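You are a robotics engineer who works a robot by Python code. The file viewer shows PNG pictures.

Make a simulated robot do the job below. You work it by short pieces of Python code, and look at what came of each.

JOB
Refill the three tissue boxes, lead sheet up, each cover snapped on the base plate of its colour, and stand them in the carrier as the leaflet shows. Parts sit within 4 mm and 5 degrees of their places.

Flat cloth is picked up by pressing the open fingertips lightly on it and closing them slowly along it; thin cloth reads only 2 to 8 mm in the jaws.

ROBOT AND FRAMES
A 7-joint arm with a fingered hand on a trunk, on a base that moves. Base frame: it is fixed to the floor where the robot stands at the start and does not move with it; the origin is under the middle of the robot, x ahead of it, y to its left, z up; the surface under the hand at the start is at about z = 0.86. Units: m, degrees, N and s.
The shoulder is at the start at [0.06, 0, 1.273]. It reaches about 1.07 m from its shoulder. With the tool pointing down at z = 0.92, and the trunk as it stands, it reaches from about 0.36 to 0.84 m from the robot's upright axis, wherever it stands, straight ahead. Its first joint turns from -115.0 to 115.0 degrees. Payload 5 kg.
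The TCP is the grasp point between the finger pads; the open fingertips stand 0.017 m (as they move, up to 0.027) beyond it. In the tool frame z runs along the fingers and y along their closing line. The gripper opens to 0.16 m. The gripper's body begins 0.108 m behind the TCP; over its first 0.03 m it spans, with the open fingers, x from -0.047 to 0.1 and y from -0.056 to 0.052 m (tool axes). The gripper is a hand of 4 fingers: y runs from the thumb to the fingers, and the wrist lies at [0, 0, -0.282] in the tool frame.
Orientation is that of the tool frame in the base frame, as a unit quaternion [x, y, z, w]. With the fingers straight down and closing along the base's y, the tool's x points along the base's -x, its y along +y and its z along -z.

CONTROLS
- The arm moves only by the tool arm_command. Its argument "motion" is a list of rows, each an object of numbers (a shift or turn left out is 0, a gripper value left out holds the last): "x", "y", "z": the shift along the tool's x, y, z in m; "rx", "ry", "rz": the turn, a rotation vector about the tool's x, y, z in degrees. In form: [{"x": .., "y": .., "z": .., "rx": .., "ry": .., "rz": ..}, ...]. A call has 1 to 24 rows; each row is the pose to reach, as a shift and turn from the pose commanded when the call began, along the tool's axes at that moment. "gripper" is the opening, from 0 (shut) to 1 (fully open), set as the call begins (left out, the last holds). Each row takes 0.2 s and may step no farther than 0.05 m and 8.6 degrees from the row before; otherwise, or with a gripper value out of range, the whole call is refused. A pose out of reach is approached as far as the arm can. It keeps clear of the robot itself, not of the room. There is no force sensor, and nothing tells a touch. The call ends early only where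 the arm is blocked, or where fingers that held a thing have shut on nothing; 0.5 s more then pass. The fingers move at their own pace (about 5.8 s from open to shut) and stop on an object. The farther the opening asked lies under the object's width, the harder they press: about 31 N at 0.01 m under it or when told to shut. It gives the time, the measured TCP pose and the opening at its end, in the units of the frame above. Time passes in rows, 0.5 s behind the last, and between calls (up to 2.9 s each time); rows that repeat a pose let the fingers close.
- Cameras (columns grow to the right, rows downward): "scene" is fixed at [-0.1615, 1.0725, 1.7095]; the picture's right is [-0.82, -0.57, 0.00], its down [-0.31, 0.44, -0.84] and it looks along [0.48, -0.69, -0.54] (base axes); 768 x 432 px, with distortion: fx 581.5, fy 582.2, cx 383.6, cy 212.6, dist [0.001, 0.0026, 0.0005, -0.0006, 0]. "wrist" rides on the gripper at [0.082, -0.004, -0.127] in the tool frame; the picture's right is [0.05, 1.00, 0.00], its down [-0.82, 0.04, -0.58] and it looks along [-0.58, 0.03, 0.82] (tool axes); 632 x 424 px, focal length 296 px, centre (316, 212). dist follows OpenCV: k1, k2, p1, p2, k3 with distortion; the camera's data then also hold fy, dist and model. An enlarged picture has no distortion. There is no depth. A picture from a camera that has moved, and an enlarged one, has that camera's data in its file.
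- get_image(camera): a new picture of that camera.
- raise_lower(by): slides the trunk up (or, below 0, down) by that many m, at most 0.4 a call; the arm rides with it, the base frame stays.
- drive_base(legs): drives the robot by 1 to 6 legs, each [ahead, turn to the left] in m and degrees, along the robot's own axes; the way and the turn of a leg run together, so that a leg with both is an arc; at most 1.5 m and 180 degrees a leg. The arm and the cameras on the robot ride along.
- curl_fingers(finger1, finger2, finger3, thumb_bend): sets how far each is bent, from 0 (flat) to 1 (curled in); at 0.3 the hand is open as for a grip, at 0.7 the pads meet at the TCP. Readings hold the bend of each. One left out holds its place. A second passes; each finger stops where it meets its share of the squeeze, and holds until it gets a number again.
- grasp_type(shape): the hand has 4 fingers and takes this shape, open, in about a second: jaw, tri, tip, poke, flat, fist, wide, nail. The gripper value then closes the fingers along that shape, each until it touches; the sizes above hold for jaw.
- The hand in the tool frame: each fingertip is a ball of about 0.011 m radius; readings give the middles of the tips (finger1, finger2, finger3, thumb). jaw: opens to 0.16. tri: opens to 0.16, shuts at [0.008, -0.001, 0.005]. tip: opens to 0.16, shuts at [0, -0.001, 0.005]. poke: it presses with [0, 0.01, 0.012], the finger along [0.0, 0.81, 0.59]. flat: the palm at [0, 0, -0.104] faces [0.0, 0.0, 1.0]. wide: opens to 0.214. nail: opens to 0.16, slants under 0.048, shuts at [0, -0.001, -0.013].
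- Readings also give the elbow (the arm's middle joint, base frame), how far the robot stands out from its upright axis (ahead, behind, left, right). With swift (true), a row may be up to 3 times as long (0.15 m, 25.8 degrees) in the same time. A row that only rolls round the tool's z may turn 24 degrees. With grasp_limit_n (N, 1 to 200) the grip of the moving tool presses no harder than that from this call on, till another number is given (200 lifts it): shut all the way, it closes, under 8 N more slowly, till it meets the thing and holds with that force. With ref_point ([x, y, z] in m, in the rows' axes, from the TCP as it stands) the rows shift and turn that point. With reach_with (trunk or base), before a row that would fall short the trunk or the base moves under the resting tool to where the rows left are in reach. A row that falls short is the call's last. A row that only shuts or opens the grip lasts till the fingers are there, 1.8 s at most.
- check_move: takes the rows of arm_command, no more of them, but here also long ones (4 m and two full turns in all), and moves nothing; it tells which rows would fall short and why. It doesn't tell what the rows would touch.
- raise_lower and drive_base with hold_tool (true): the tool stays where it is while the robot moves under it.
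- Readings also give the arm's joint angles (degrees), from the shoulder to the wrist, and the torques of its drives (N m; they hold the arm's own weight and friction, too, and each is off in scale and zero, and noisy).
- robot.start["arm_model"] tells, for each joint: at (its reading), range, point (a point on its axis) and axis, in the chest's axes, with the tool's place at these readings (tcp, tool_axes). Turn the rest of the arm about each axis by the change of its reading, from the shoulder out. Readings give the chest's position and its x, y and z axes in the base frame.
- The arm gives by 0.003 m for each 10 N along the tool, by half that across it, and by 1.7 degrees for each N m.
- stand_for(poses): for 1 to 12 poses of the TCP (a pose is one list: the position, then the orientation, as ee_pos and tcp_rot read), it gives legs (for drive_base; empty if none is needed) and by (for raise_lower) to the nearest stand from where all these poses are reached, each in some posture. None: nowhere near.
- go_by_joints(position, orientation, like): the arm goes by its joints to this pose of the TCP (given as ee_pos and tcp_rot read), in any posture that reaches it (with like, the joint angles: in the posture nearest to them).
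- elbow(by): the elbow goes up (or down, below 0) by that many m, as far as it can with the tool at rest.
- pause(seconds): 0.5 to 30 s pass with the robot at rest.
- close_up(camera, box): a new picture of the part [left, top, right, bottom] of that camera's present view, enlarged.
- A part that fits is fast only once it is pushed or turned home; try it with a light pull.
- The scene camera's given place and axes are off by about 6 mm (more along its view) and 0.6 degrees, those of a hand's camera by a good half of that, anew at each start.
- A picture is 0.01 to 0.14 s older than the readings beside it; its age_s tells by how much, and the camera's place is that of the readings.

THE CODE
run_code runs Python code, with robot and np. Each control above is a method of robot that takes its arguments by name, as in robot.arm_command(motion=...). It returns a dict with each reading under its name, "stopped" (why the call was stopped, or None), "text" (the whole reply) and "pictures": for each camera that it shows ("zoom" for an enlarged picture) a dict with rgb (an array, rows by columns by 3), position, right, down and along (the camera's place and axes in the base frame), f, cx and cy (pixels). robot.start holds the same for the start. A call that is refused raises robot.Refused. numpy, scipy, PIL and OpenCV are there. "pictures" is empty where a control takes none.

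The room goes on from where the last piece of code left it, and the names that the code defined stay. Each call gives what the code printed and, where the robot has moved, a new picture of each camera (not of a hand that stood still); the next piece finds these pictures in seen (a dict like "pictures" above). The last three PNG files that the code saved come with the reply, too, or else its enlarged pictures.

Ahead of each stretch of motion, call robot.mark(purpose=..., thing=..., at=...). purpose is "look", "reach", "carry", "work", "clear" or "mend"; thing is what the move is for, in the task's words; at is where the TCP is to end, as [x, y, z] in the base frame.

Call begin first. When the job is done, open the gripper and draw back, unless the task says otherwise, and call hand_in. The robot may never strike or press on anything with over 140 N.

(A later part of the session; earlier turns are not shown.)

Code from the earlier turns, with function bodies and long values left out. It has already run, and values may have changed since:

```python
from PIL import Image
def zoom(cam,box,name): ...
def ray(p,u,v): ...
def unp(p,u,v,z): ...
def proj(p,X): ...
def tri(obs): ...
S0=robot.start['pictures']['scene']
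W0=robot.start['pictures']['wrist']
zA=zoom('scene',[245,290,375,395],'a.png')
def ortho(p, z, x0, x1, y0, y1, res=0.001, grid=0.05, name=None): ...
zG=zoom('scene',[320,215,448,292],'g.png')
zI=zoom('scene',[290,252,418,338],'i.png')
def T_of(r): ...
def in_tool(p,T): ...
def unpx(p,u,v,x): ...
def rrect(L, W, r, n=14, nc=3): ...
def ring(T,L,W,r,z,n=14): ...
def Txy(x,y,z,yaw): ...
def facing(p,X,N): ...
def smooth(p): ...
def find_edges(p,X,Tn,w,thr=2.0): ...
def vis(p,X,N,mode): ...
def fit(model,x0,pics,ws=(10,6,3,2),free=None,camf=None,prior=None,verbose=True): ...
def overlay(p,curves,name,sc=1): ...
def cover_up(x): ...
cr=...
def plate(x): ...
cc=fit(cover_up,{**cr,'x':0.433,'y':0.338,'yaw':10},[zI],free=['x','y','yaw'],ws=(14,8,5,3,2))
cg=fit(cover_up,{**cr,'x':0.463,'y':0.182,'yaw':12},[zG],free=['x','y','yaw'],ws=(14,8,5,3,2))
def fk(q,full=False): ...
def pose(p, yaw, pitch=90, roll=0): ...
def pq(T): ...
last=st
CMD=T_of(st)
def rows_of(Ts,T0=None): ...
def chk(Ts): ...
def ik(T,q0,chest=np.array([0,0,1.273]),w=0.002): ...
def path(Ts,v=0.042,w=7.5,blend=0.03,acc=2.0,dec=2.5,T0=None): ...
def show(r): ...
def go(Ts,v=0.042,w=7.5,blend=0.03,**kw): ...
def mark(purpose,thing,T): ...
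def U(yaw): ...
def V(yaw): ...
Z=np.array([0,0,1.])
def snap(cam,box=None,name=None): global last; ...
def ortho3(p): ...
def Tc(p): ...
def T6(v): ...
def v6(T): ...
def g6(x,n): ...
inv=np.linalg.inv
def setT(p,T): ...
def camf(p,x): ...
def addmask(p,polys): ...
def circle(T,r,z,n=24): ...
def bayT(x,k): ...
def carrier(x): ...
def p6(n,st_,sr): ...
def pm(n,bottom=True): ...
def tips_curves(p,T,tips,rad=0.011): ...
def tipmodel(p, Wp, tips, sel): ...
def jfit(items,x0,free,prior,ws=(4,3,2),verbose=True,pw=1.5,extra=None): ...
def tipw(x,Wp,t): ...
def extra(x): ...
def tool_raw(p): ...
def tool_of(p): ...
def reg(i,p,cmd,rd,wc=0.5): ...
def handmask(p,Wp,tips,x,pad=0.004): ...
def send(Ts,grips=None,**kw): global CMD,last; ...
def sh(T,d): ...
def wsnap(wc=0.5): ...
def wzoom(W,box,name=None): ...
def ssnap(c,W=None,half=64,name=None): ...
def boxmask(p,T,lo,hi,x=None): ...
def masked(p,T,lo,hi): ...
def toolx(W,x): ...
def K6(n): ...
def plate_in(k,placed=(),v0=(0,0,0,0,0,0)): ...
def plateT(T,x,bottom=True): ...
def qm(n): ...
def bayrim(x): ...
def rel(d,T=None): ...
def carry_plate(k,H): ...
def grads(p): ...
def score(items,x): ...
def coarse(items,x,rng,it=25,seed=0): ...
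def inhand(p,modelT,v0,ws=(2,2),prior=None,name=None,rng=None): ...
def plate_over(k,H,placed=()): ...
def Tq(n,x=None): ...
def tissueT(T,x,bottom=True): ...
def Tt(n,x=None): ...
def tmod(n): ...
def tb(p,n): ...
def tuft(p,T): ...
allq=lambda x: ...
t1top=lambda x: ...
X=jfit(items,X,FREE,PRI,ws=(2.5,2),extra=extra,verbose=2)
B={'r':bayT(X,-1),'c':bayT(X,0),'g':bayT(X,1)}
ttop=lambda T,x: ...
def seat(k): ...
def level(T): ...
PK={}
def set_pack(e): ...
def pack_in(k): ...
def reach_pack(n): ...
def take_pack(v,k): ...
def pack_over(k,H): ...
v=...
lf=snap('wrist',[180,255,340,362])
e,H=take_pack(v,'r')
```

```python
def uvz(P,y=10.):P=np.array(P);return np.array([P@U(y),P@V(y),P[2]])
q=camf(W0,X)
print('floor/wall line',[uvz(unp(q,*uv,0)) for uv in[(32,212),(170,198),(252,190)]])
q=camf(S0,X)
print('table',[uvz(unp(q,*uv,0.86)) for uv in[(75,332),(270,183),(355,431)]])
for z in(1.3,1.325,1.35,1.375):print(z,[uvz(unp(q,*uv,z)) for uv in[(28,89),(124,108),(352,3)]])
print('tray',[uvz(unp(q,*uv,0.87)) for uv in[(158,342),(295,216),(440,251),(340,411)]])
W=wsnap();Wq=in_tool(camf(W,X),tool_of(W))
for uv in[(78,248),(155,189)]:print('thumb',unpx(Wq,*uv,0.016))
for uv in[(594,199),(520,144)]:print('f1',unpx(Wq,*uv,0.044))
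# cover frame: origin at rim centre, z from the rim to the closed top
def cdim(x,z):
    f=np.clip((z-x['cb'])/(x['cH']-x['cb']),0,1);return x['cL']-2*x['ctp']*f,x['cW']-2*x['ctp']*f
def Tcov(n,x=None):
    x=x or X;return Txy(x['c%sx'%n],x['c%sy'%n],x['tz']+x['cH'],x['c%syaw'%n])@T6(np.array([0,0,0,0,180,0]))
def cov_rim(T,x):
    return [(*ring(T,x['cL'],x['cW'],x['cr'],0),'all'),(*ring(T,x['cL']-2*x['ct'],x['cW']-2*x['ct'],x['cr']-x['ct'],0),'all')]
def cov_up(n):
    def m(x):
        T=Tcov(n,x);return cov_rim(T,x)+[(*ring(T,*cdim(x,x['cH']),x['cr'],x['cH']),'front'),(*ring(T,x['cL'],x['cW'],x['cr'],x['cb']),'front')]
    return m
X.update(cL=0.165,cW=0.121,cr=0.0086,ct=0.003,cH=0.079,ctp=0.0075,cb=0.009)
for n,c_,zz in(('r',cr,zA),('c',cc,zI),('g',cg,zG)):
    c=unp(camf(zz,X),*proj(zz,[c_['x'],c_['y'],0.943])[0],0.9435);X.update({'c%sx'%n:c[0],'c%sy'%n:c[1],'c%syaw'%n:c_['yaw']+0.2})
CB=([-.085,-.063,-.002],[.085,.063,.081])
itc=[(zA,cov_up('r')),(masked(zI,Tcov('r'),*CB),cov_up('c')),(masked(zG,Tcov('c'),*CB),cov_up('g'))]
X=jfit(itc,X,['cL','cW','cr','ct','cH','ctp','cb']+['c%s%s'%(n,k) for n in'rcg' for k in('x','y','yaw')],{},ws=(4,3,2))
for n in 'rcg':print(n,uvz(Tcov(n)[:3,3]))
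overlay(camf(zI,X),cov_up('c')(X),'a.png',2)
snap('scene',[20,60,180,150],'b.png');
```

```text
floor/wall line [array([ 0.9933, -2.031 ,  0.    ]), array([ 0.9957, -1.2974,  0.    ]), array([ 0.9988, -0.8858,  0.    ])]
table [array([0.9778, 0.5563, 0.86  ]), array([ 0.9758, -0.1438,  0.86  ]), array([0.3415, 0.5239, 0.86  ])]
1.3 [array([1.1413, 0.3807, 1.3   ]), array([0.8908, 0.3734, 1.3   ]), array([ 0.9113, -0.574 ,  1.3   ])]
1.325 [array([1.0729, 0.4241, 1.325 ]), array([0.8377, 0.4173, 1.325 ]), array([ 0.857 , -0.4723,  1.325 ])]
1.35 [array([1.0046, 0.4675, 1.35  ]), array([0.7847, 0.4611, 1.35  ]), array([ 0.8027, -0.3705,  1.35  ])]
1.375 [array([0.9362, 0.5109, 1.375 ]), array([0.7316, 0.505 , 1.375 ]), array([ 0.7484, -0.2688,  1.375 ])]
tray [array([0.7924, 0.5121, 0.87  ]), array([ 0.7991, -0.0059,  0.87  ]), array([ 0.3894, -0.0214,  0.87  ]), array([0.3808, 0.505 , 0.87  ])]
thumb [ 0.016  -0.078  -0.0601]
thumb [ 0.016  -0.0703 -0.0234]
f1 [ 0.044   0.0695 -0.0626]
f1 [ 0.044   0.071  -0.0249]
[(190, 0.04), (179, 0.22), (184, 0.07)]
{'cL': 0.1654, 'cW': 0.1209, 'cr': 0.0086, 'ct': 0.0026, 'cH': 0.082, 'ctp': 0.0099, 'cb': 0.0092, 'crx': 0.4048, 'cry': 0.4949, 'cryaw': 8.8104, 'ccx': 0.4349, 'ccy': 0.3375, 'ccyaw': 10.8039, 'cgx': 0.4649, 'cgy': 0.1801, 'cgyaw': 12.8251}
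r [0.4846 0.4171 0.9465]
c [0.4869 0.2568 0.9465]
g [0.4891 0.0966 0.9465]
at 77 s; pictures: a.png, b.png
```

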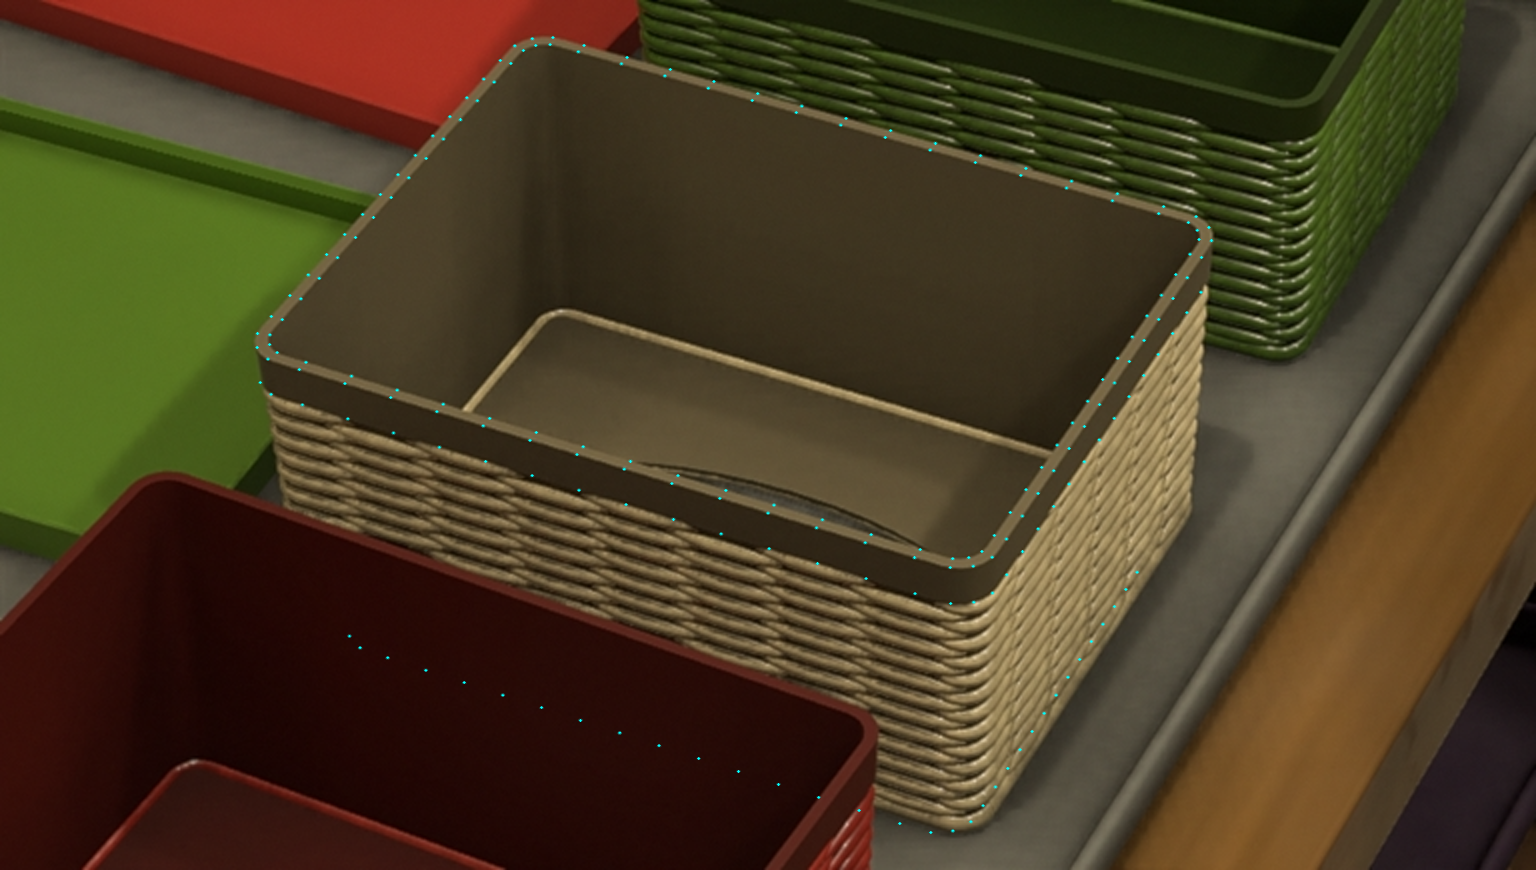

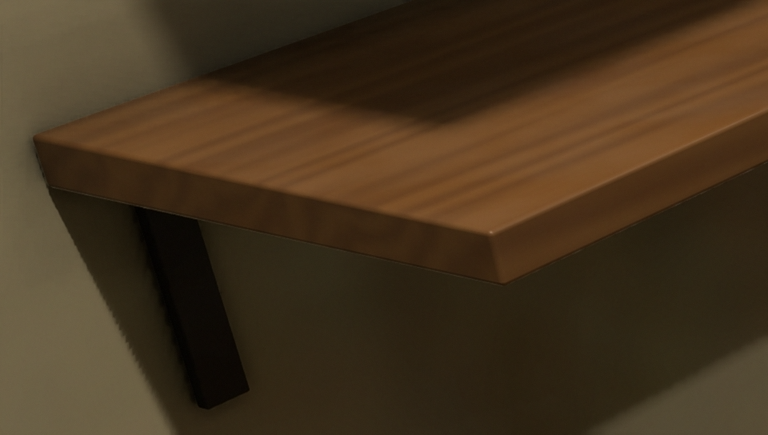

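```python
X.update(cH=0.081,ctp=0.009)
X=jfit(itc,X,['cL','cW','ctp']+['c%s%s'%(n,k) for n in'rcg' for k in('x','y','yaw')],{},ws=(3,2))
def UV(u,v,z):return u*U(10)+v*V(10)+z*Z
def Ry(a):return T6(np.array([0,0,0,0,a,0.]))
def Tr(x,y,z):return T6(np.array([x,y,z,0,0,0.]))
G1=Tr(-0.043,0.003,0.036)@Ry(45)@Tr(0,0,-0.006)
def taper():return np.degrees(np.arctan2(X['ctp'],X['cH']-X['cb']))
def standT(u,v,psi=-80,a=None):
    T=pose(UV(u,v,0),psi,taper() if a is None else a);T[2,3]=X['tz']-(T[:3,:3]@[X['cL']/2,0,X['cb']])[2];return T
G2=Tr(0,0.003,X['cH']-0.026)@Ry(171)@Tr(0,0,-0.006)
def covseat(k):return sh(Tq(k),0.0025*Z)
def plan(n,u=0.70,v=0.15):
    C0=Tcov(n);S=standT(u,v);y0=X['c%syaw'%n]
    a=[C0@G1@Tr(0,0,-0.085),C0@G1]
    mid=pose((C0[:3,3]+S[:3,3])/2*[1,1,0]+1.055*Z+0.02*U(10),(y0-80)/2,48)
    b=[sh(pose(C0[:3,3],y0,84),0.085*Z+0.02*U(10))@G1,mid@G1,sh(S,0.05*Z)@G1,S@G1]
    c=[S@G1@Tr(0,0,-0.08),pose(UV(u-0.03,v-0.045,1.075),-80,90),pose(UV(u-0.02,v-0.125,1.05),-80,135),S@G2@Tr(0,0,-0.07),S@G2]
    F=covseat(n)
    d=[sh(S@G2,0.09*Z),sh(F@G2,0.10*Z),F@G2,sh(F@G2,0.08*Z)]
    return a,b,c,d
def sim(Ts,q=None,every=1):
    q=np.array(last['joint angles']) if q is None else q;ch=np.array(last['chest position'])
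    for i,T in enumerate(Ts):
        q0=q;q,e=ik(T,q,ch);_,pts=fk(q,True)
        if i%every==0 or i==len(Ts)-1 or e>0.05:print(i,np.round(q).astype(int),'dq',round(abs(q-q0).max()),'e',round(e,2),'tcp',uvz(T[:3,3]).round(3),'wrist',uvz(pts[5]+ch).round(3),'elb',uvz(pts[3]+ch).round(2))
    return q
a,b,c,d=plan('r')
way=[sh(CMD,0.09*Z),pose(UV(0.58,0.1,1.03),9,118)]
q=None;T0=CMD
for seg in(way+a,b,c,d):
    Ts=path(seg,T0=T0);q=sim(Ts,q,3);T0=seg[-1];print()
_=chk(way+a+b+c+d)
```

```text
1.242] elb [0.42 0.05 1.4 ]
21 [ -34   89   18   12  -60  151 -121] dq 21 e 1.12 tcp [0.59  0.342 0.987] wrist [0.762 0.331 1.204] elb [0.41 0.16 1.24]
22 [ -36   90   23   12  -59  146 -114] dq 7 e 3.3 tcp [0.591 0.382 0.98 ] wrist [0.749 0.356 1.198] elb [0.4  0.17 1.24]
23 [ -37   91   28   12  -59  142 -109] dq 5 e 4.53 tcp [0.585 0.413 0.967] wrist [0.736 0.376 1.185] elb [0.4  0.18 1.23]
24 [ -38   94   31   12  -60  140 -107] dq 3 e 3.34 tcp [0.558 0.418 0.94 ] wrist [0.724 0.389 1.154] elb [0.39 0.19 1.21]
25 [ -39   95   33   12  -61  139 -106] dq 2 e 2.39 tcp [0.54  0.418 0.921] wrist [0.715 0.396 1.131] elb [0.38 0.19 1.2 ]
26 [ -39   96   34   12  -61  139 -105] dq 1 e 2.04 tcp [0.533 0.418 0.914] wrist [0.711 0.399 1.123] elb [0.38 0.19 1.2 ]

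0 [ -39   95   34   12  -63  140 -106] dq 2 e 1.79 tcp [0.537 0.418 0.93 ] wrist [0.714 0.401 1.141] elb [0.38 0.19 1.21]
1 [ -39   92   34   12  -66  143 -107] dq 3 e 1.35 tcp [0.546 0.418 0.966] wrist [0.719 0.404 1.182] elb [0.39 0.2  1.23]
2 [ -39   89   34   12  -68  145 -107] dq 3 e 0.74 tcp [0.557 0.414 0.999] wrist [0.724 0.402 1.222] elb [0.39 0.19 1.25]
3 [ -40   91   29    2  -73  154 -113] dq 10 e 0.51 tcp [0.569 0.394 1.012] wrist [0.733 0.385 1.243] elb [0.38 0.2  1.23]
4 [ -38   90   28    2  -73  151 -107] dq 6 e 2.1 tcp [0.582 0.372 1.02 ] wrist [0.743 0.367 1.259] elb [0.39 0.19 1.24]
5 [ -37   89   28    2  -72  149 -101] dq 6 e 3.6 tcp [0.595 0.349 1.027] wrist [0.753 0.35  1.275] elb [0.4  0.18 1.24]
6 [-36  88  27   2 -72 146 -95] dq 6 e 5.0 tcp [0.608 0.326 1.035] wrist [0.761 0.333 1.291] elb [0.4  0.17 1.25]
7 [-34  87  26   2 -71 143 -89] dq 6 e 6.3 tcp [0.621 0.304 1.043] wrist [0.768 0.317 1.307] elb [0.41 0.17 1.26]
8 [-33  85  24   2 -71 141 -83] dq 6 e 7.5 tcp [0.634 0.281 1.051] wrist [0.774 0.303 1.322] elb [0.41 0.16 1.27]
9 [-32  84  22   2 -70 138 -77] dq 6 e 8.57 tcp [0.646 0.259 1.058] wrist [0.778 0.29  1.336] elb [0.41 0.15 1.27]
10 [-32  84  19   2 -70 137 -71] dq 6 e 9.19 tcp [0.656 0.239 1.061] wrist [0.779 0.286 1.342] elb [0.41 0.15 1.28]
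11 [-33  84  15   2 -71 136 -65] dq 6 e 9.24 tcp [0.663 0.222 1.059] wrist [0.777 0.292 1.339] elb [0.41 0.15 1.27]
12 [-33  85  11   2 -72 136 -60] dq 5 e 9.09 tcp [0.669 0.206 1.056] wrist [0.774 0.299 1.332] elb [0.41 0.15 1.27]
13 [-34  85   7   2 -73 137 -55] dq 5 e 8.79 tcp [0.675 0.189 1.054] wrist [0.772 0.305 1.322] elb [0.41 0.15 1.26]
14 [-34  86   3   2 -74 137 -50] dq 5 e 8.33 tcp [0.681 0.173 1.051] wrist [0.771 0.31  1.311] elb [0.41 0.15 1.26]
15 [-34  87  -1   2 -75 138 -45] dq 5 e 7.72 tcp [0.687 0.156 1.048] wrist [0.77  0.313 1.297] elb [0.41 0.15 1.25]
16 [-35  88  -5   2 -77 139 -41] dq 4 e 6.97 tcp [0.693 0.14  1.045] wrist [0.77  0.314 1.281] elb [0.41 0.15 1.24]
17 [-34  90  -8   2 -78 140 -36] dq 4 e 6.1 tcp [0.699 0.124 1.042] wrist [0.771 0.312 1.265] elb [0.41 0.15 1.24]
18 [-34  92 -10   2 -78 139 -32] dq 5 e 5.44 tcp [0.703 0.114 1.025] wrist [0.771 0.311 1.237] elb [0.41 0.14 1.22]
19 [-34  94 -10   2 -76 136 -28] dq 4 e 5.27 tcp [0.703 0.113 1.001] wrist [0.769 0.31  1.211] elb [0.41 0.14 1.21]
20 [-34  94 -10   2 -74 135 -27] dq 1 e 5.2 tcp [0.703 0.113 0.991] wrist [0.768 0.31  1.2  ] elb [0.41 0.14 1.2 ]

0 [-35  93 -12   2 -74 136 -28] dq 2 e 4.97 tcp [0.703 0.123 1.004] wrist [0.765 0.32  1.215] elb [0.41 0.15 1.21]
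1 [-37  91 -14   2 -74 140 -31] dq 4 e 4.39 tcp [0.703 0.144 1.032] wrist [0.758 0.339 1.246] elb [0.41 0.16 1.23]
2 [-37  89 -15   2 -73 142 -33] dq 2 e 4.53 tcp [0.701 0.156 1.053] wrist [0.757 0.341 1.277] elb [0.41 0.16 1.24]
3 [-34  87 -13   2 -69 142 -34] dq 4 e 6.06 tcp [0.695 0.147 1.059] wrist [0.771 0.31  1.3  ] elb [0.42 0.14 1.25]
4 [-31  85 -11   2 -63 141 -36] dq 5 e 7.63 tcp [0.688 0.137 1.063] wrist [0.786 0.271 1.32 ] elb [0.42 0.12 1.26]
5 [-28  84 -10   2 -58 141 -38] dq 6 e 9.07 tcp [0.682 0.126 1.067] wrist [0.8   0.228 1.337] elb [0.43 0.1  1.27]
6 [-24  83 -10   2 -51 141 -41] dq 7 e 10.35 tcp [0.676 0.115 1.071] wrist [0.813 0.181 1.35 ] elb [0.44 0.08 1.28]
7 [-20  83 -11   2 -44 141 -45] dq 7 e 11.37 tcp [0.671 0.104 1.074] wrist [0.823 0.129 1.356] elb [0.44 0.05 1.28]
8 [-16  83 -11   2 -35 140 -48] dq 9 e 11.86 tcp [0.672 0.091 1.071] wrist [0.832 0.073 1.35 ] elb [0.45 0.02 1.28]
9 [-12  84 -13   2 -26 139 -51] dq 9 e 12.05 tcp [0.673 0.078 1.067] wrist [0.837 0.015 1.338] elb [ 0.45 -0.    1.27]
10 [ -8  86 -14   2 -17 139 -55] dq 9 e 12.0 tcp [0.675 0.066 1.063] wrist [ 0.838 -0.042  1.32 ] elb [ 0.45 -0.03  1.26]
11 [ -4  87 -17   2  -8 140 -59] dq 9 e 11.7 tcp [0.677 0.053 1.059] wrist [ 0.835 -0.095  1.296] elb [ 0.44 -0.06  1.25]
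12 [  0  89 -19   2   0 141 -63] dq 8 e 11.16 tcp [0.678 0.04  1.055] wrist [ 0.829 -0.145  1.268] elb [ 0.44 -0.09  1.24]
13 [  3  92 -21   2   8 142 -68] dq 8 e 10.41 tcp [0.68  0.028 1.049] wrist [ 0.819 -0.189  1.235] elb [ 0.43 -0.11  1.22]
14 [  5  95 -23   2  16 142 -71] dq 8 e 9.45 tcp [0.683 0.024 1.035] wrist [ 0.808 -0.218  1.19 ] elb [ 0.42 -0.12  1.2 ]
15 [  7  99 -24   2  24 141 -73] dq 8 e 8.28 tcp [0.687 0.023 1.017] wrist [ 0.794 -0.239  1.14 ] elb [ 0.42 -0.13  1.18]
16 [  8 103 -24   2  31 141 -76] dq 7 e 6.91 tcp [0.691 0.022 1.   ] wrist [ 0.779 -0.253  1.09 ] elb [ 0.41 -0.14  1.15]
17 [  9 106 -25   2  36 141 -79] dq 6 e 5.35 tcp [0.695 0.021 0.982] wrist [ 0.761 -0.262  1.041] elb [ 0.39 -0.14  1.13]
18 [ 10 110 -24   2  41 142 -81] dq 5 e 3.62 tcp [0.699 0.021 0.964] wrist [ 0.743 -0.267  0.994] elb [ 0.38 -0.15  1.11]
19 [ 10 113 -23   2  45 142 -83] dq 4 e 2.07 tcp [0.702 0.024 0.948] wrist [ 0.727 -0.262  0.954] elb [ 0.37 -0.14  1.09]
20 [  8 114 -22   2  48 140 -82] dq 3 e 2.22 tcp [0.703 0.054 0.942] wrist [ 0.73  -0.232  0.938] elb [ 0.38 -0.13  1.08]
21 [  6 115 -22   2  51 137 -80] dq 3 e 2.7 tcp [0.703 0.08  0.942] wrist [ 0.736 -0.207  0.934] elb [ 0.38 -0.12  1.08]
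22 [  5 115 -23   2  53 136 -79] dq 2 e 2.87 tcp [0.703 0.089 0.941] wrist [ 0.738 -0.197  0.933] elb [ 0.38 -0.11  1.08]

0 [  5 114 -25   2  54 138 -79] dq 2 e 3.39 tcp [0.703 0.089 0.958] wrist [ 0.744 -0.198  0.947] elb [ 0.38 -0.11  1.08]
1 [  5 111 -28   2  56 141 -79] dq 3 e 4.5 tcp [0.703 0.089 0.995] wrist [ 0.759 -0.199  0.981] elb [ 0.39 -0.12  1.1 ]
2 [  5 108 -33   2  56 146 -81] dq 5 e 5.24 tcp [0.7   0.081 1.027] wrist [ 0.771 -0.208  1.017] elb [ 0.4  -0.12  1.12]
3 [  7 106 -41   2  52 154 -92] dq 11 e 5.08 tcp [0.687 0.053 1.032] wrist [ 0.772 -0.235  1.045] elb [ 0.4  -0.14  1.14]
4 [   9  104  -29    2   25  164 -106] dq 27 e 4.86 tcp [0.674 0.021 1.033] wrist [ 0.771 -0.262  1.07 ] elb [ 0.4  -0.15  1.14]
5 [  13  102   60    4  -71  164 -111] dq 96 e 4.86 tcp [ 0.66  -0.011  1.033] wrist [ 0.77  -0.285  1.095] elb [ 0.42 -0.13  1.17]
6 [  17   98   57   10  -75  164 -118] dq 6 e 4.99 tcp [ 0.647 -0.043  1.034] wrist [ 0.768 -0.309  1.121] elb [ 0.41 -0.15  1.19]
9 [ 48  84  71  62 -67 117 -88] dq 6 e 0.0 tcp [ 0.606 -0.138  1.036] wrist [ 0.68  -0.345  1.213] elb [ 0.3  -0.32  1.3 ]
12 [  57   76   71   72  -75  111 -101] dq 4 e 0.0 tcp [ 0.566 -0.234  1.038] wrist [ 0.628 -0.378  1.272] elb [ 0.24 -0.34  1.35]
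15 [  69   71   73   84  -83   98 -109] dq 5 e 0.0 tcp [ 0.525 -0.33   1.04 ] wrist [ 0.55  -0.405  1.31 ] elb [ 0.16 -0.37  1.39]
18 [  84   69   77   96  -90   82 -117] dq 5 e 0.0 tcp [ 0.485 -0.425  1.041] wrist [ 0.453 -0.437  1.32 ] elb [ 0.07 -0.38  1.4 ]
21 [  86   76   72   97  -97   73 -114] dq 2 e 0.0 tcp [ 0.477 -0.443  0.956] wrist [ 0.433 -0.444  1.235] elb [ 0.06 -0.39  1.36]
24 [  87   71   76   98  -93   78 -117] dq 1 e 0.0 tcp [ 0.477 -0.443  1.022] wrist [ 0.433 -0.444  1.3  ] elb [ 0.05 -0.38  1.39]

would fall short: row 3, 4, 5 (row 3: the arm is stretched; short by 0.1 m and 5.0 degrees; another posture of the arm reaches the last pose; with reach_with the robot looks for a place from which the rows are in reach)
fingertips at the last pose, as now bent (base frame): [[0.505, -0.292, 1.011], [0.534, -0.287, 1.015], [0.563, -0.281, 1.02], [0.56, -0.422, 1.018]]
at 77 s; pictures: scene, wrist
```

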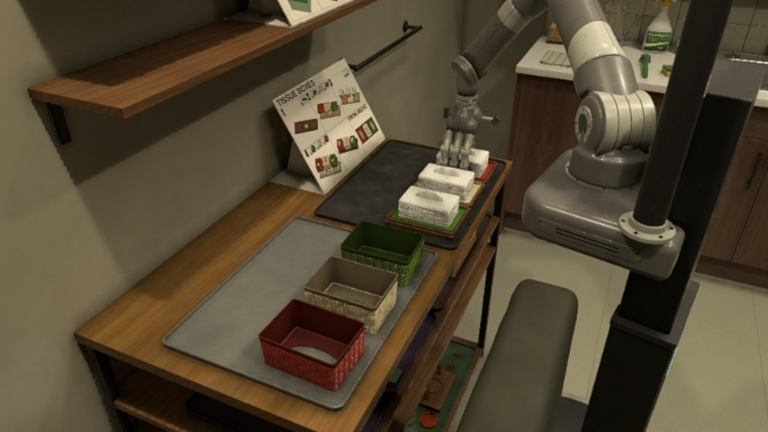

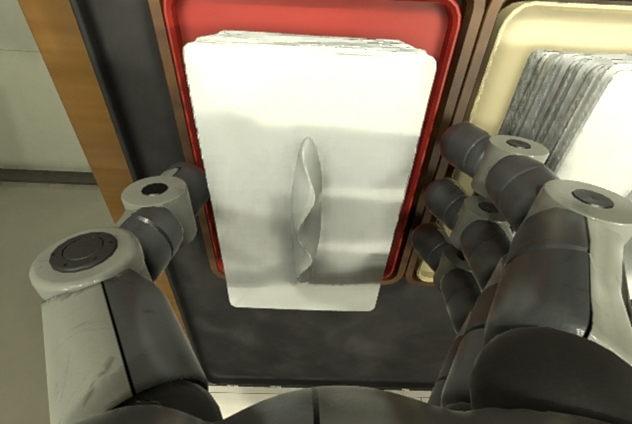

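```python
RZ=T6(np.array([0,0,0,0,0,180.]))
def plan(n,u=0.53,v=0.417,psi=190):
    C0=Tcov(n)@RZ;S=standT(u,v,psi);y0=X['c%syaw'%n]+180;Uh=U(psi-180)
    a=[C0@G1@Tr(0,0,-0.085),C0@G1]
    b=[sh(pose(C0[:3,3],y0,80),0.045*Z)@G1,sh(pose(S[:3,3],psi,40),0.05*Z-0.02*Uh)@G1,sh(S,0.025*Z)@G1,S@G1]
    s0=S[:3,3]*[1,1,0]
    c=[S@G1@Tr(0,0,-0.08),pose(s0-0.045*Uh+1.075*Z,psi,90),pose(s0-0.125*Uh+1.05*Z,psi,135),S@G2@Tr(0,0,-0.07),S@G2]
    F=covseat(n)@RZ
    d=[sh(S@G2,0.09*Z),sh(F@G2,0.10*Z),F@G2,sh(F@G2,0.08*Z)]
    return a,b,c,d
def sim(Ts,q=None,every=1):
    q=np.array(last['joint angles']) if q is None else q;ch=np.array(last['chest position']);mx=0
    for i,T in enumerate(Ts):
        q0=q.copy();q0[3]=max(q0[3],30);q,e=ik(T,q0,ch);_,pts=fk(q,True);mx=max(mx,abs(q-q0).max())
        if i%every==every-1 or i==len(Ts)-1:print(i,np.round(q).astype(int),'dq',round(mx),'e',round(e,2),'tcp',uvz(T[:3,3]).round(2),'wr',uvz(pts[5]+ch).round(2),'elb',uvz(pts[3]+ch).round(2));mx=0
    return q
a,b,c,d=plan('r')
way=[sh(CMD,0.085*Z),pose(UV(0.50,-0.05,1.03),10,85,75),pose(UV(0.44,0.33,1.03),9,60,160)]
q=None;T0=CMD
for seg in(way+a,b,c,d):
    Ts=path(seg,T0=T0);q=sim(Ts,q,4);T0=seg[-1];print()
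_=chk(way+a+b+c+d)
```

```text
3 [  48   41   20   98  -31   51 -124] dq 9 e 0.0 tcp [ 0.48 -0.4   1.  ] wr [ 0.48 -0.4   1.28] elb [ 0.22 -0.24  1.54]
7 [ 33  30  16 116 -21  40 -84] dq 10 e 0.0 tcp [ 0.49 -0.24  1.01] wr [ 0.48 -0.25  1.29] elb [ 0.23 -0.16  1.59]
11 [ 11  22  10 126 -14  33 -39] dq 12 e 0.0 tcp [ 0.5  -0.09  1.03] wr [ 0.48 -0.1   1.31] elb [ 0.23 -0.07  1.62]
15 [ -9  17   7 134  -4  22   2] dq 12 e 0.0 tcp [0.49 0.04 1.03] wr [0.44 0.02 1.31] elb [ 0.21 -0.01  1.63]
19 [-52  17 -17 139   5   7  50] dq 15 e 0.0 tcp [0.47 0.16 1.03] wr [0.37 0.14 1.3 ] elb [0.18 0.08 1.63]
23 [-103   32  -50  132   23    9   86] dq 16 e 0.0 tcp [0.45 0.29 1.03] wr [0.32 0.28 1.28] elb [0.08 0.22 1.59]
27 [-112   46  -43  119  -23   16  172] dq 44 e 3.95 tcp [0.39 0.4  0.99] wr [0.25 0.41 1.22] elb [0.02 0.29 1.52]
31 [-112   64  -45  112   -4    6  172] dq 7 e 2.92 tcp [0.44 0.41 0.91] wr [0.27 0.42 1.13] elb [0.01 0.35 1.42]

3 [-89  41 -27 110 -10  25 147] dq 11 e 0.0 tcp [0.44 0.41 0.98] wr [0.34 0.42 1.25] elb [0.13 0.26 1.54]
7 [-60  43  -8  90  -4  63 109] dq 11 e 0.0 tcp [0.46 0.41 1.01] wr [0.49 0.41 1.29] elb [0.25 0.21 1.53]
11 [-46  65  -1  54 -15 111  84] dq 13 e 0.0 tcp [0.49 0.41 1.01] wr [0.65 0.41 1.24] elb [0.36 0.21 1.4 ]
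13 [-45  70  -1  49 -17 114  82] dq 4 e 0.0 tcp [0.49 0.41 0.99] wr [0.67 0.41 1.21] elb [0.37 0.21 1.37]

3 [-47  62  -3  51 -18 111  85] dq 18 e 0.0 tcp [0.53 0.41 1.06] wr [0.66 0.41 1.31] elb [0.35 0.2  1.42]
7 [-62  37  -9  90 -10  62 114] dq 15 e 0.0 tcp [0.48 0.42 1.07] wr [0.48 0.42 1.36] elb [0.23 0.19 1.56]
11 [-100   33  -35  114  -25   28  161] dq 13 e 0.0 tcp [0.43 0.42 1.06] wr [0.29 0.42 1.3 ] elb [0.08 0.23 1.58]
15 [-112   50  -45  109  -28   28  172] dq 12 e 10.79 tcp [0.4  0.42 1.02] wr [0.26 0.47 1.23] elb [0.02 0.3  1.5 ]
19 [-112  155 -147   81   52  101  135] dq 98 e 11.05 tcp [0.4  0.41 0.95] wr [0.17 0.55 0.98] elb [0.04 0.18 0.94]
22 [-112  155 -139   80   54   88  143] dq 7 e 9.23 tcp [0.47 0.41 0.94] wr [0.23 0.53 0.96] elb [0.04 0.18 0.93]

3 [-112  155 -141  109   71   94  107] dq 14 e 9.39 tcp [0.47 0.37 1.03] wr [0.23 0.46 1.14] elb [0.04 0.18 0.93]
7 [-112  155 -119  145   92  118   51] dq 15 e 8.32 tcp [0.47 0.2  1.03] wr [0.28 0.21 1.25] elb [0.06 0.17 0.93]
11 [ -94  137 -101  147   94  129    9] dq 28 e 6.38 tcp [0.47 0.03 1.04] wr [0.35 0.05 1.25] elb [0.13 0.25 0.99]
15 [-60  88 -93 144  76 112 -41] dq 23 e 0.0 tcp [ 0.48 -0.13  1.04] wr [ 0.35 -0.13  1.29] elb [0.34 0.26 1.29]
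19 [-31  84 -93 116  55 110 -41] dq 8 e 0.0 tcp [ 0.48 -0.3   1.04] wr [ 0.44 -0.3   1.32] elb [0.43 0.09 1.31]
23 [ -8  88 -92  83  42 113 -33] dq 10 e 0.0 tcp [ 0.48 -0.45  1.02] wr [ 0.52 -0.45  1.3 ] elb [ 0.44 -0.06  1.29]
27 [ -8  89 -92  83  43 113 -33] dq 5 e 0.0 tcp [ 0.48 -0.45  1.01] wr [ 0.52 -0.45  1.29] elb [ 0.44 -0.06  1.28]
28 [ -8  88 -92  82  42 113 -33] dq 1 e 0.0 tcp [ 0.48 -0.45  1.02] wr [ 0.52 -0.45  1.3 ] elb [ 0.44 -0.06  1.29]

would fall short: row 7, 8, 9, 10, 11, 12 (row 7: joint 7 at its end (1 is at the shoulder); short by 0.029 m and 34.0 degrees; another posture of the arm reaches the last pose; with reach_with the robot looks for a place from which the rows are in reach)
fingertips at the last pose, as now bent (base frame): [[0.59, -0.42, 1.011], [0.561, -0.426, 1.015], [0.531, -0.432, 1.019], [0.535, -0.29, 1.018]]
at 77 s; pictures: scene, wrist
```

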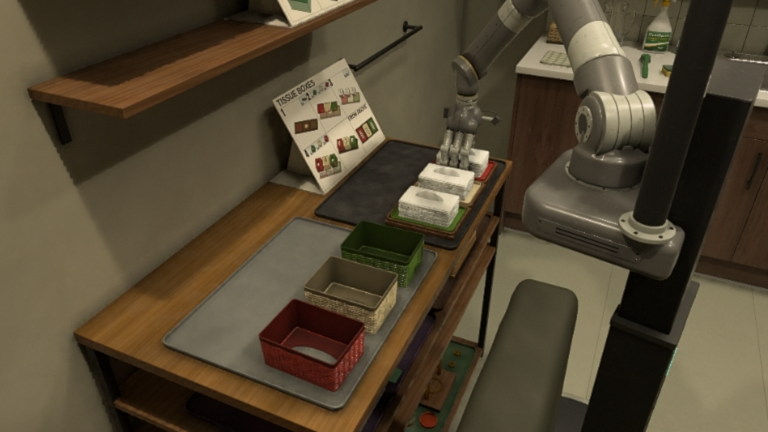

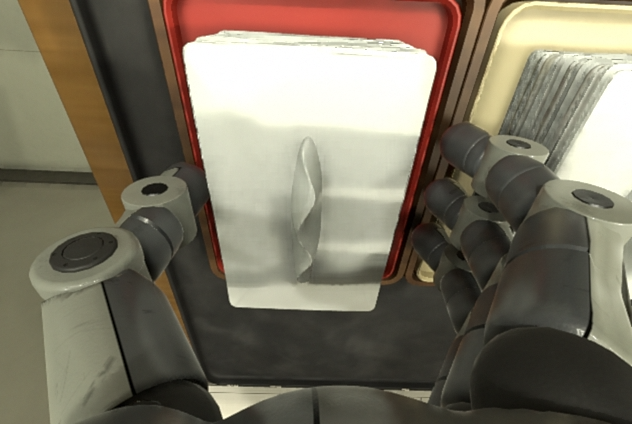

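```python
G1=Tr(-0.03,0.003,0.029)@Ry(27)@Tr(0,0,-0.006)
def plan(n,u=0.66,v=0.14,psi=-80):
    C0=Tcov(n);S=standT(u,v,psi);y0=X['c%syaw'%n];Uh=U(psi-180)
    a=[C0@G1@Tr(0,0,-0.075),C0@G1]
    mid=pose((C0[:3,3]+S[:3,3])/2*[1,1,0]+1.05*Z+0.02*U(10),(y0+psi)/2,48)
    b=[sh(pose(C0[:3,3],y0,84),0.075*Z+0.02*U(10))@G1,mid@G1,sh(S,0.04*Z)@G1,S@G1]
    s0=S[:3,3]*[1,1,0]
    c=[S@G1@Tr(0,0,-0.075),pose(s0+0.01*Uh+1.06*Z,psi,60),pose(s0-0.05*Uh+1.075*Z,psi,95),pose(s0-0.125*Uh+1.05*Z,psi,135),S@G2@Tr(0,0,-0.07),S@G2]
    F=covseat(n)
    d=[sh(S@G2,0.09*Z),sh(F@G2,0.10*Z),F@G2,sh(F@G2,0.08*Z)]
    return a,b,c,d
q=None;T0=CMD;ALL=[]
for n in 'gcr':
    a,b,c,d=plan(n)
    way=[sh(CMD,0.085*Z)] if n=='g' else []
    for seg in(way+a,b,c,d):
        Ts=path(seg,T0=T0);q=sim(Ts,q,7);T0=seg[-1];print()
    ALL.append(way+a+b+c+d)
_=chk(ALL[0]);_=chk([sh(CMD,0.085*Z)]+ALL[2])
```

```text
6 [  33   40   20  103  -38   58 -118] dq 5 e 0.0 tcp [ 0.5  -0.27  0.99] wr [ 0.55 -0.27  1.27] elb [ 0.27 -0.19  1.55]
13 [  4  48  24  93 -40  79 -98] dq 4 e 0.0 tcp [0.54 0.02 0.99] wr [0.65 0.02 1.25] elb [ 0.37 -0.07  1.5 ]
18 [ -4  57  24  89 -39  76 -90] dq 4 e 0.0 tcp [0.52 0.1  0.92] wr [0.65 0.11 1.17] elb [ 0.4  -0.03  1.45]

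6 [ -7  37  20 101 -34  57 -56] dq 9 e 0.0 tcp [0.59 0.1  1.03] wr [0.6  0.11 1.31] elb [ 0.32 -0.01  1.56]
13 [-38  41  -4  95 -54  62   6] dq 11 e 0.0 tcp [0.64 0.1  1.04] wr [0.59 0.24 1.28] elb [0.31 0.12 1.54]
20 [-49  72 -17  60 -61  99  13] dq 9 e 0.0 tcp [0.66 0.11 0.98] wr [0.66 0.35 1.14] elb [0.36 0.22 1.36]

6 [-36  46  -4  78 -42  78  10] dq 8 e 0.0 tcp [0.66 0.14 1.06] wr [0.66 0.25 1.32] elb [0.34 0.12 1.51]
13 [ 12  43  21  90   1  62 -34] dq 8 e 0.0 tcp [0.66 0.05 1.06] wr [ 0.66 -0.09  1.31] elb [ 0.33 -0.11  1.53]
20 [ 32  85  35  64   3  96 -72] dq 8 e 0.0 tcp [0.66 0.01 0.96] wr [ 0.66 -0.27  1.02] elb [ 0.36 -0.25  1.27]
24 [ 29  93  39  61   6  95 -75] dq 7 e 0.0 tcp [0.66 0.08 0.94] wr [ 0.66 -0.2   0.95] elb [ 0.37 -0.23  1.22]

6 [ 33  71  39  75 -10  96 -83] dq 5 e 0.0 tcp [0.62 0.02 1.03] wr [ 0.68 -0.23  1.14] elb [ 0.35 -0.25  1.37]
13 [ 39  45  40 101 -26  71 -96] dq 5 e 0.0 tcp [ 0.54 -0.07  1.04] wr [ 0.59 -0.19  1.29] elb [ 0.27 -0.22  1.52]
20 [ 38  29  30 131 -41  21 -86] dq 8 e 0.0 tcp [ 0.47 -0.15  0.98] wr [ 0.43 -0.15  1.26] elb [ 0.22 -0.16  1.6 ]
24 [ 45  24  37 131 -35  27 -93] dq 6 e 0.0 tcp [ 0.47 -0.15  1.02] wr [ 0.43 -0.15  1.3 ] elb [ 0.19 -0.15  1.61]

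6 [  5  42  35 105 -41  64 -77] dq 7 e 0.0 tcp [0.52 0.1  1.  ] wr [0.58 0.1  1.28] elb [ 0.34 -0.06  1.54]
13 [-14  65  33  78 -43  82 -76] dq 9 e 0.0 tcp [0.52 0.26 0.92] wr [0.65 0.26 1.17] elb [0.42 0.04 1.41]

6 [-13  42  28  94 -42  63 -42] dq 8 e 0.0 tcp [0.59 0.21 1.03] wr [0.6  0.23 1.31] elb [0.34 0.02 1.53]
13 [-36  44   5  90 -61  70   8] dq 9 e 0.0 tcp [0.64 0.15 1.04] wr [0.59 0.29 1.28] elb [0.33 0.12 1.52]
20 [-45  71  -9  60 -69 101  15] dq 7 e 0.0 tcp [0.66 0.11 0.98] wr [0.66 0.35 1.14] elb [0.37 0.2  1.36]

6 [-30  46   4  78 -49  80  14] dq 8 e 0.0 tcp [0.66 0.14 1.06] wr [0.66 0.25 1.32] elb [0.35 0.1  1.51]
13 [ 19  45  31  90  -8  61 -27] dq 8 e 0.0 tcp [0.66 0.05 1.06] wr [ 0.66 -0.09  1.31] elb [ 0.33 -0.14  1.52]
20 [ 36  89  44  64  -5  93 -66] dq 7 e 0.0 tcp [0.66 0.01 0.96] wr [ 0.66 -0.27  1.02] elb [ 0.35 -0.27  1.25]
24 [ 32  97  47  62  -2  92 -69] dq 7 e 0.0 tcp [0.66 0.08 0.94] wr [ 0.66 -0.2   0.95] elb [ 0.36 -0.25  1.2 ]

6 [ 38  76  47  71 -20 100 -80] dq 6 e 0.0 tcp [ 0.62 -0.01  1.03] wr [ 0.68 -0.27  1.14] elb [ 0.33 -0.28  1.34]
13 [  50   53   48   91  -41   82 -101] dq 5 e 0.0 tcp [ 0.54 -0.17  1.04] wr [ 0.59 -0.29  1.29] elb [ 0.25 -0.28  1.48]
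20 [  66   42   45  118  -56   36 -100] dq 8 e 0.0 tcp [ 0.47 -0.3   0.98] wr [ 0.43 -0.3   1.26] elb [ 0.16 -0.27  1.54]
24 [  69   38   50  118  -52   41 -105] dq 4 e 0.0 tcp [ 0.47 -0.3   1.02] wr [ 0.43 -0.3   1.3 ] elb [ 0.14 -0.26  1.56]

6 [ 34  38  49 119 -54  54 -74] dq 6 e 0.0 tcp [ 0.5  -0.04  1.01] wr [ 0.52 -0.04  1.29] elb [ 0.27 -0.17  1.56]
13 [ -4  57  46  87 -54  81 -65] dq 7 e 0.0 tcp [0.53 0.25 1.  ] wr [0.62 0.25 1.26] elb [ 0.4  -0.01  1.46]
20 [-28  78  44  54 -55  96 -69] dq 11 e 0.0 tcp [0.52 0.42 0.92] wr [0.65 0.42 1.17] elb [0.42 0.13 1.33]

6 [-18  53  40  81 -57  75 -30] dq 9 e 0.0 tcp [0.59 0.33 1.03] wr [0.6  0.34 1.31] elb [0.38 0.06 1.48]
13 [-30  49  20  84 -73  81  11] dq 8 e 0.0 tcp [0.64 0.19 1.04] wr [0.59 0.33 1.28] elb [0.35 0.11 1.5 ]
20 [-39  71   2  60 -81 107  16] dq 6 e 0.0 tcp [0.66 0.11 0.98] wr [0.66 0.35 1.14] elb [0.39 0.18 1.36]

6 [-21  48  19  78 -62  85  18] dq 7 e 0.0 tcp [0.66 0.14 1.06] wr [0.66 0.25 1.32] elb [0.36 0.06 1.5 ]
13 [ 29  51  47  90 -25  61 -15] dq 8 e 0.0 tcp [0.66 0.05 1.06] wr [ 0.66 -0.09  1.31] elb [ 0.33 -0.19  1.49]
20 [ 42  95  57  64 -19  90 -57] dq 7 e 0.0 tcp [0.66 0.01 0.96] wr [ 0.66 -0.27  1.02] elb [ 0.32 -0.29  1.22]
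24 [ 37 103  59  62 -16  89 -60] dq 7 e 0.0 tcp [0.66 0.08 0.94] wr [ 0.66 -0.2   0.95] elb [ 0.34 -0.26  1.16]

6 [ 44  83  59  66 -36 105 -76] dq 6 e 0.0 tcp [ 0.62 -0.05  1.03] wr [ 0.68 -0.3   1.14] elb [ 0.31 -0.3   1.3 ]
13 [  58   64   57   79  -61   98 -108] dq 6 e 0.0 tcp [ 0.54 -0.27  1.04] wr [ 0.59 -0.39  1.29] elb [ 0.22 -0.33  1.42]
20 [  80   61   60   98  -75   60 -116] dq 6 e 0.0 tcp [ 0.48 -0.44  0.98] wr [ 0.43 -0.44  1.26] elb [ 0.09 -0.36  1.44]
24 [  82   58   63   98  -73   63 -119] dq 2 e 0.0 tcp [ 0.48 -0.44  1.02] wr [ 0.43 -0.44  1.3 ] elb [ 0.08 -0.35  1.46]

every row is in reach
fingertips at the last pose, as now bent (base frame): [[0.448, -0.004, 1.012], [0.478, 0.002, 1.016], [0.507, 0.007, 1.02], [0.503, -0.134, 1.018]]
every row is in reach
fingertips at the last pose, as now bent (base frame): [[0.505, -0.292, 1.011], [0.534, -0.287, 1.015], [0.563, -0.281, 1.02], [0.56, -0.422, 1.018]]
at 77 s; pictures: scene, wrist
```

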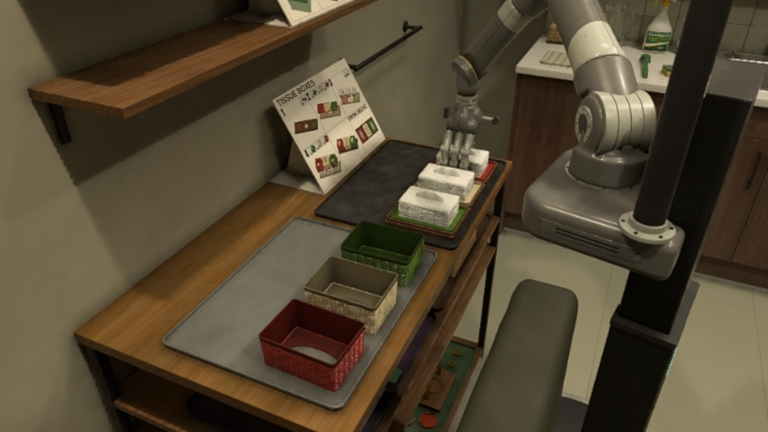

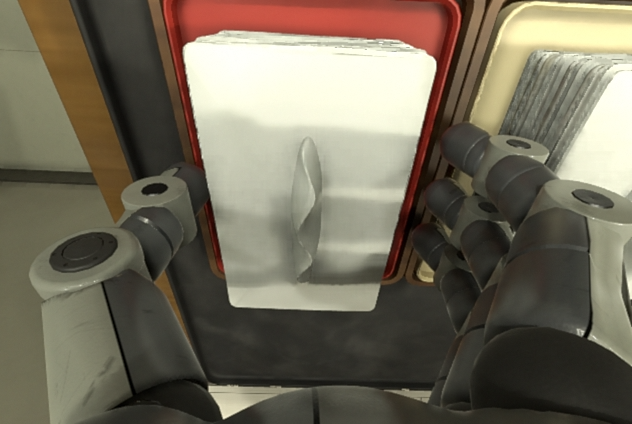

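```python
def box_d(P,T,lo,hi):
    L=(P-T[:3,3])@T[:3,:3];d=np.maximum(np.array(lo)-L,L-np.array(hi));return np.linalg.norm(np.maximum(d,0),axis=1)+np.minimum(d.max(1),0)
def hand_spheres(op):
    S=[]
    for xx,sg,rr in((0.03,1,.012),(0,1,.012),(-0.03,1,.012),(0,-1,.0135)):
        a=op/2+(0.011 if sg>0 else 0.013)
        ch=np.array([[xx,sg*a,0.006],[xx,sg*(0.071+(a-0.069)*0.4),-0.025],[xx,sg*0.074,-0.062],[xx,sg*0.045,-0.115]])
        for A,Bq in zip(ch[:-1],ch[1:]):
            for s in(0,.5):S.append([*(A*(1-s)+Bq*s),rr])
    S+=[[0,0,-0.15,0.058],[0.085,0,-0.13,0.022],[0,0,-0.21,0.04],[0,0,-0.282,0.055]]
    return np.array(S)
def cover_pts():
    P=[]
    for z in(0,0.04,X['cH']):P.append(np.c_[rrect(*cdim(X,z),0.008,5,1)[0],np.full(24,z)])
    return np.concatenate(P)
CBX=([-.083,-.0605,0],[.083,.0605,.081])
TB=Txy(0,0,0,10)
OBS={'table':(TB,[.34,-.58,.8],[.98,.56,.865]),'shelf':(TB,[.775,-.5,1.33],[1,.47,1.6]),'leaflet':(TB,[.79,-.56,.86],[.98,-.12,1.15]),'carrier':(B['c'],[-.096,-.22,-.014],[.096,.22,.01])}
for k in 'rcg':
    OBS['cov'+k]=(Tcov(k),*CBX);OBS['pack'+k]=(PK[k],[-.07,-.044,0],[.07,.044,.048]);OBS['lead'+k]=(PK[k],[-.04,-.008,0],[.04,.008,.073])
def clearance(Ts,op,G=None,skip=(),extra_obs={},lim=0.03,T0=None):
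    q=np.array(last['joint angles']);ch=np.array(last['chest position']);HS=hand_spheres(op);CP=cover_pts();res={}
    Ts=[CMD if T0 is None else T0]+list(Ts);D=[]
    for i in range(len(Ts)-1):
        for s in(.5,1):D.append((i+s,Ts[i]@T6(v6(inv(Ts[i])@Ts[i+1])*s)))
    for i,T in D:
        q0=q.copy();q0[2]=0.8*q0[2]+0.2*20;q,e=ik(T,q0,ch);_,pts=fk(q,True)
        FA=np.array([pts[3]*(1-s)+pts[5]*s+ch for s in np.linspace(0,1,9)])
        for n,o in {**OBS,**extra_obs}.items():
            if n in skip:continue
            c={'hand':(box_d(HS[:,:3]@T[:3,:3].T+T[:3,3],*o)-HS[:,3]).min(),'arm':box_d(FA,*o).min()-0.045}
            if G is not None:C=T@inv(G);c['cover']=box_d(CP@C[:3,:3].T+C[:3,3],*o).min()
            for k,dv in c.items():
                if dv<lim:res.setdefault((k,n),[]).append((i,int(round(dv*1000))))
    print(len(Ts)-1,'rows')
    for k,vv in res.items():print('  ',k,vv if len(vv)<9 else (vv[0],min(vv,key=lambda t:t[1]),vv[-1],[t for t in vv if t[1]<12]))
G2=Tr(0,0.003,X['cH']-0.024)@Ry(168)@Tr(0,0,-0.006)
a,b,c,d=plan('g',0.675,0.14);S=standT(0.675,0.14)
clearance(path([sh(CMD,0.085*Z),sh(a[0],0.02*Z-0.04*V(10))]+a),0.14)
clearance(path(b,T0=a[-1]),0.11,G1,['covg'],T0=a[-1])
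clearance(path(c,T0=b[-1]),0.145,None,['covg'],{'stand':(S,*CBX)},T0=b[-1])
clearance(path(d[:3],T0=c[-1]),0.105,G2,['covg'],T0=c[-1])
```

```text
19 rows
   ('hand', 'carrier') [(0.5, 13), (1, 21)]
   ('hand', 'packr') [(0.5, 16), (1, 17), (1.5, 21)]
   ('hand', 'packc') [(0.5, 5), (1, 5), (1.5, 8), (2, 22)]
   ('hand', 'leadc') [(3.5, 28), (4, 24), (4.5, 24), (8, 28), (8.5, 29)]
   ('hand', 'leadr') [(4, 28), (4.5, 25), (5, 26)]
   ('hand', 'leadg') [(7.5, 30), (8, 30)]
   ('hand', 'covg') ((15, 29), (18.5, 0), (19, 0), [(16.5, 9), (17, 6), (17.5, 4), (18, 2), (18.5, 0), (19, 0)])
   ('hand', 'covc') [(16, 19), (16.5, 6), (17, 2), (17.5, 2), (18, 2), (18.5, 2), (19, 2)]
   ('hand', 'table') [(19, 26)]
21 rows
   ('cover', 'table') [(0.5, 6), (1, 13), (1.5, 28), (19.5, 20), (20, 9), (20.5, 4), (21, 0)]
   ('hand', 'covc') [(0.5, 12), (1, 13), (1.5, 16), (2, 19), (2.5, 27)]
   ('cover', 'covc') [(7, 29), (7.5, 27), (8, 27), (8.5, 26), (9, 27)]
25 rows
   ('hand', 'stand') ((0.5, 2), (0.5, 2), (25, 2), [(0.5, 2), (1, 5), (1.5, 9), (23, 11), (23.5, 9), (24, 5), (24.5, 4), (25, 2)])
23 rows
   ('cover', 'table') [(0.5, 8), (1, 16), (22, 26), (22.5, 21), (23, 16)]
   ('cover', 'packg') ((12.5, 28), (22, 9), (23, 9), [(13.5, 10), (14, 10), (22, 9), (22.5, 9), (23, 9)])
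   ('cover', 'leadg') [(14.5, 28), (15, 17), (15.5, 7), (16, 5), (16.5, 7), (17, 12), (17.5, 21)]
   ('cover', 'carrier') [(21, 29), (21.5, 16), (22, 3), (22.5, -2), (23, -8)]
   ('hand', 'packg') [(21.5, 23), (22, 12), (22.5, 9), (23, 6)]
   ('hand', 'packc') [(22.5, 29), (23, 27)]
at 77 s; pictures: none, as the robot has not moved
```

```python
G1=Tr(-0.03,0.0012,0.021)@Ry(22)@Tr(0,0,-0.006)
g=Tcov('g')@G1;hv=g@Tr(0,0,-0.062)
mark('reach','green cover',g)
Ts=path([sh(CMD,0.09*Z),sh(hv,0.025*Z-0.04*V(10)),hv],v=0.045,dec=3)
clearance(Ts,0.138)
r=send(Ts,gripper=0.86)
def cov_in(T,x):
    # seen from the open side
    return cov_rim(T,x)
W=wsnap();s=ssnap(Tcov('g')[:3,3]-0.02*Z,W,72);boxmask(s,Tcov('c'),*CB)
n=K6('n%d_'%W['id']);m=lambda x:cov_rim(Tcov('g',x),x)+cov_rim(Tcov('c',x),x)
x=coarse([(W,m)],X,dict(zip(n[:3],[.004]*3)));x=jfit([(W,m)],x,n[:3],{},ws=(2,2),verbose=2)
overlay(camf(W,x),m(x),'a.png',2);W33=W;x33=x;m33=m
```

```text
17 rows
   ('hand', 'carrier') [(0.5, 13), (1, 21)]
   ('hand', 'packr') [(0.5, 15), (1, 17), (1.5, 21)]
   ('hand', 'packc') [(0.5, 6), (1, 6), (1.5, 10), (2, 25)]
   ('hand', 'leadc') [(4, 29), (4.5, 29)]
   ('hand', 'leadr') [(4.5, 30)]
   ('hand', 'covg') [(15, 29), (15.5, 24), (16, 21), (16.5, 20), (17, 21)]
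   ('hand', 'covc') [(16, 26), (16.5, 22), (17, 18)]
t 80.7 stopped None pos [0.5192, 0.1947, 0.9874] err mm [-0.3  2.3 -0.2] rot err [-0.27  0.14 -0.1 ] w 0.137
  tips [[0.03, 0.0786, 0.0072], [-0.0002, 0.0785, 0.0081], [-0.0297, 0.0793, 0.0073], [0.0007, -0.0813, 0.0039]] bend [0.36, 0.36, 0.36, 0.36]
  q [-2.5, 49.8, 26.3, 90.8, -39.1, 78.3, -90.8] tau [2.85, -26.52, 3.89, -11.92, 0.19, 0.88, -0.13] chest [0.0001, 0.0007, 1.2725] elbow [0.3772, 0.0326, 1.4957]
[(37, 0.26)]
{'n32_0': 0.0007, 'n32_1': 0.005, 'n32_2': 0.0034}
at 81 s; pictures: scene, wrist, a.png
```

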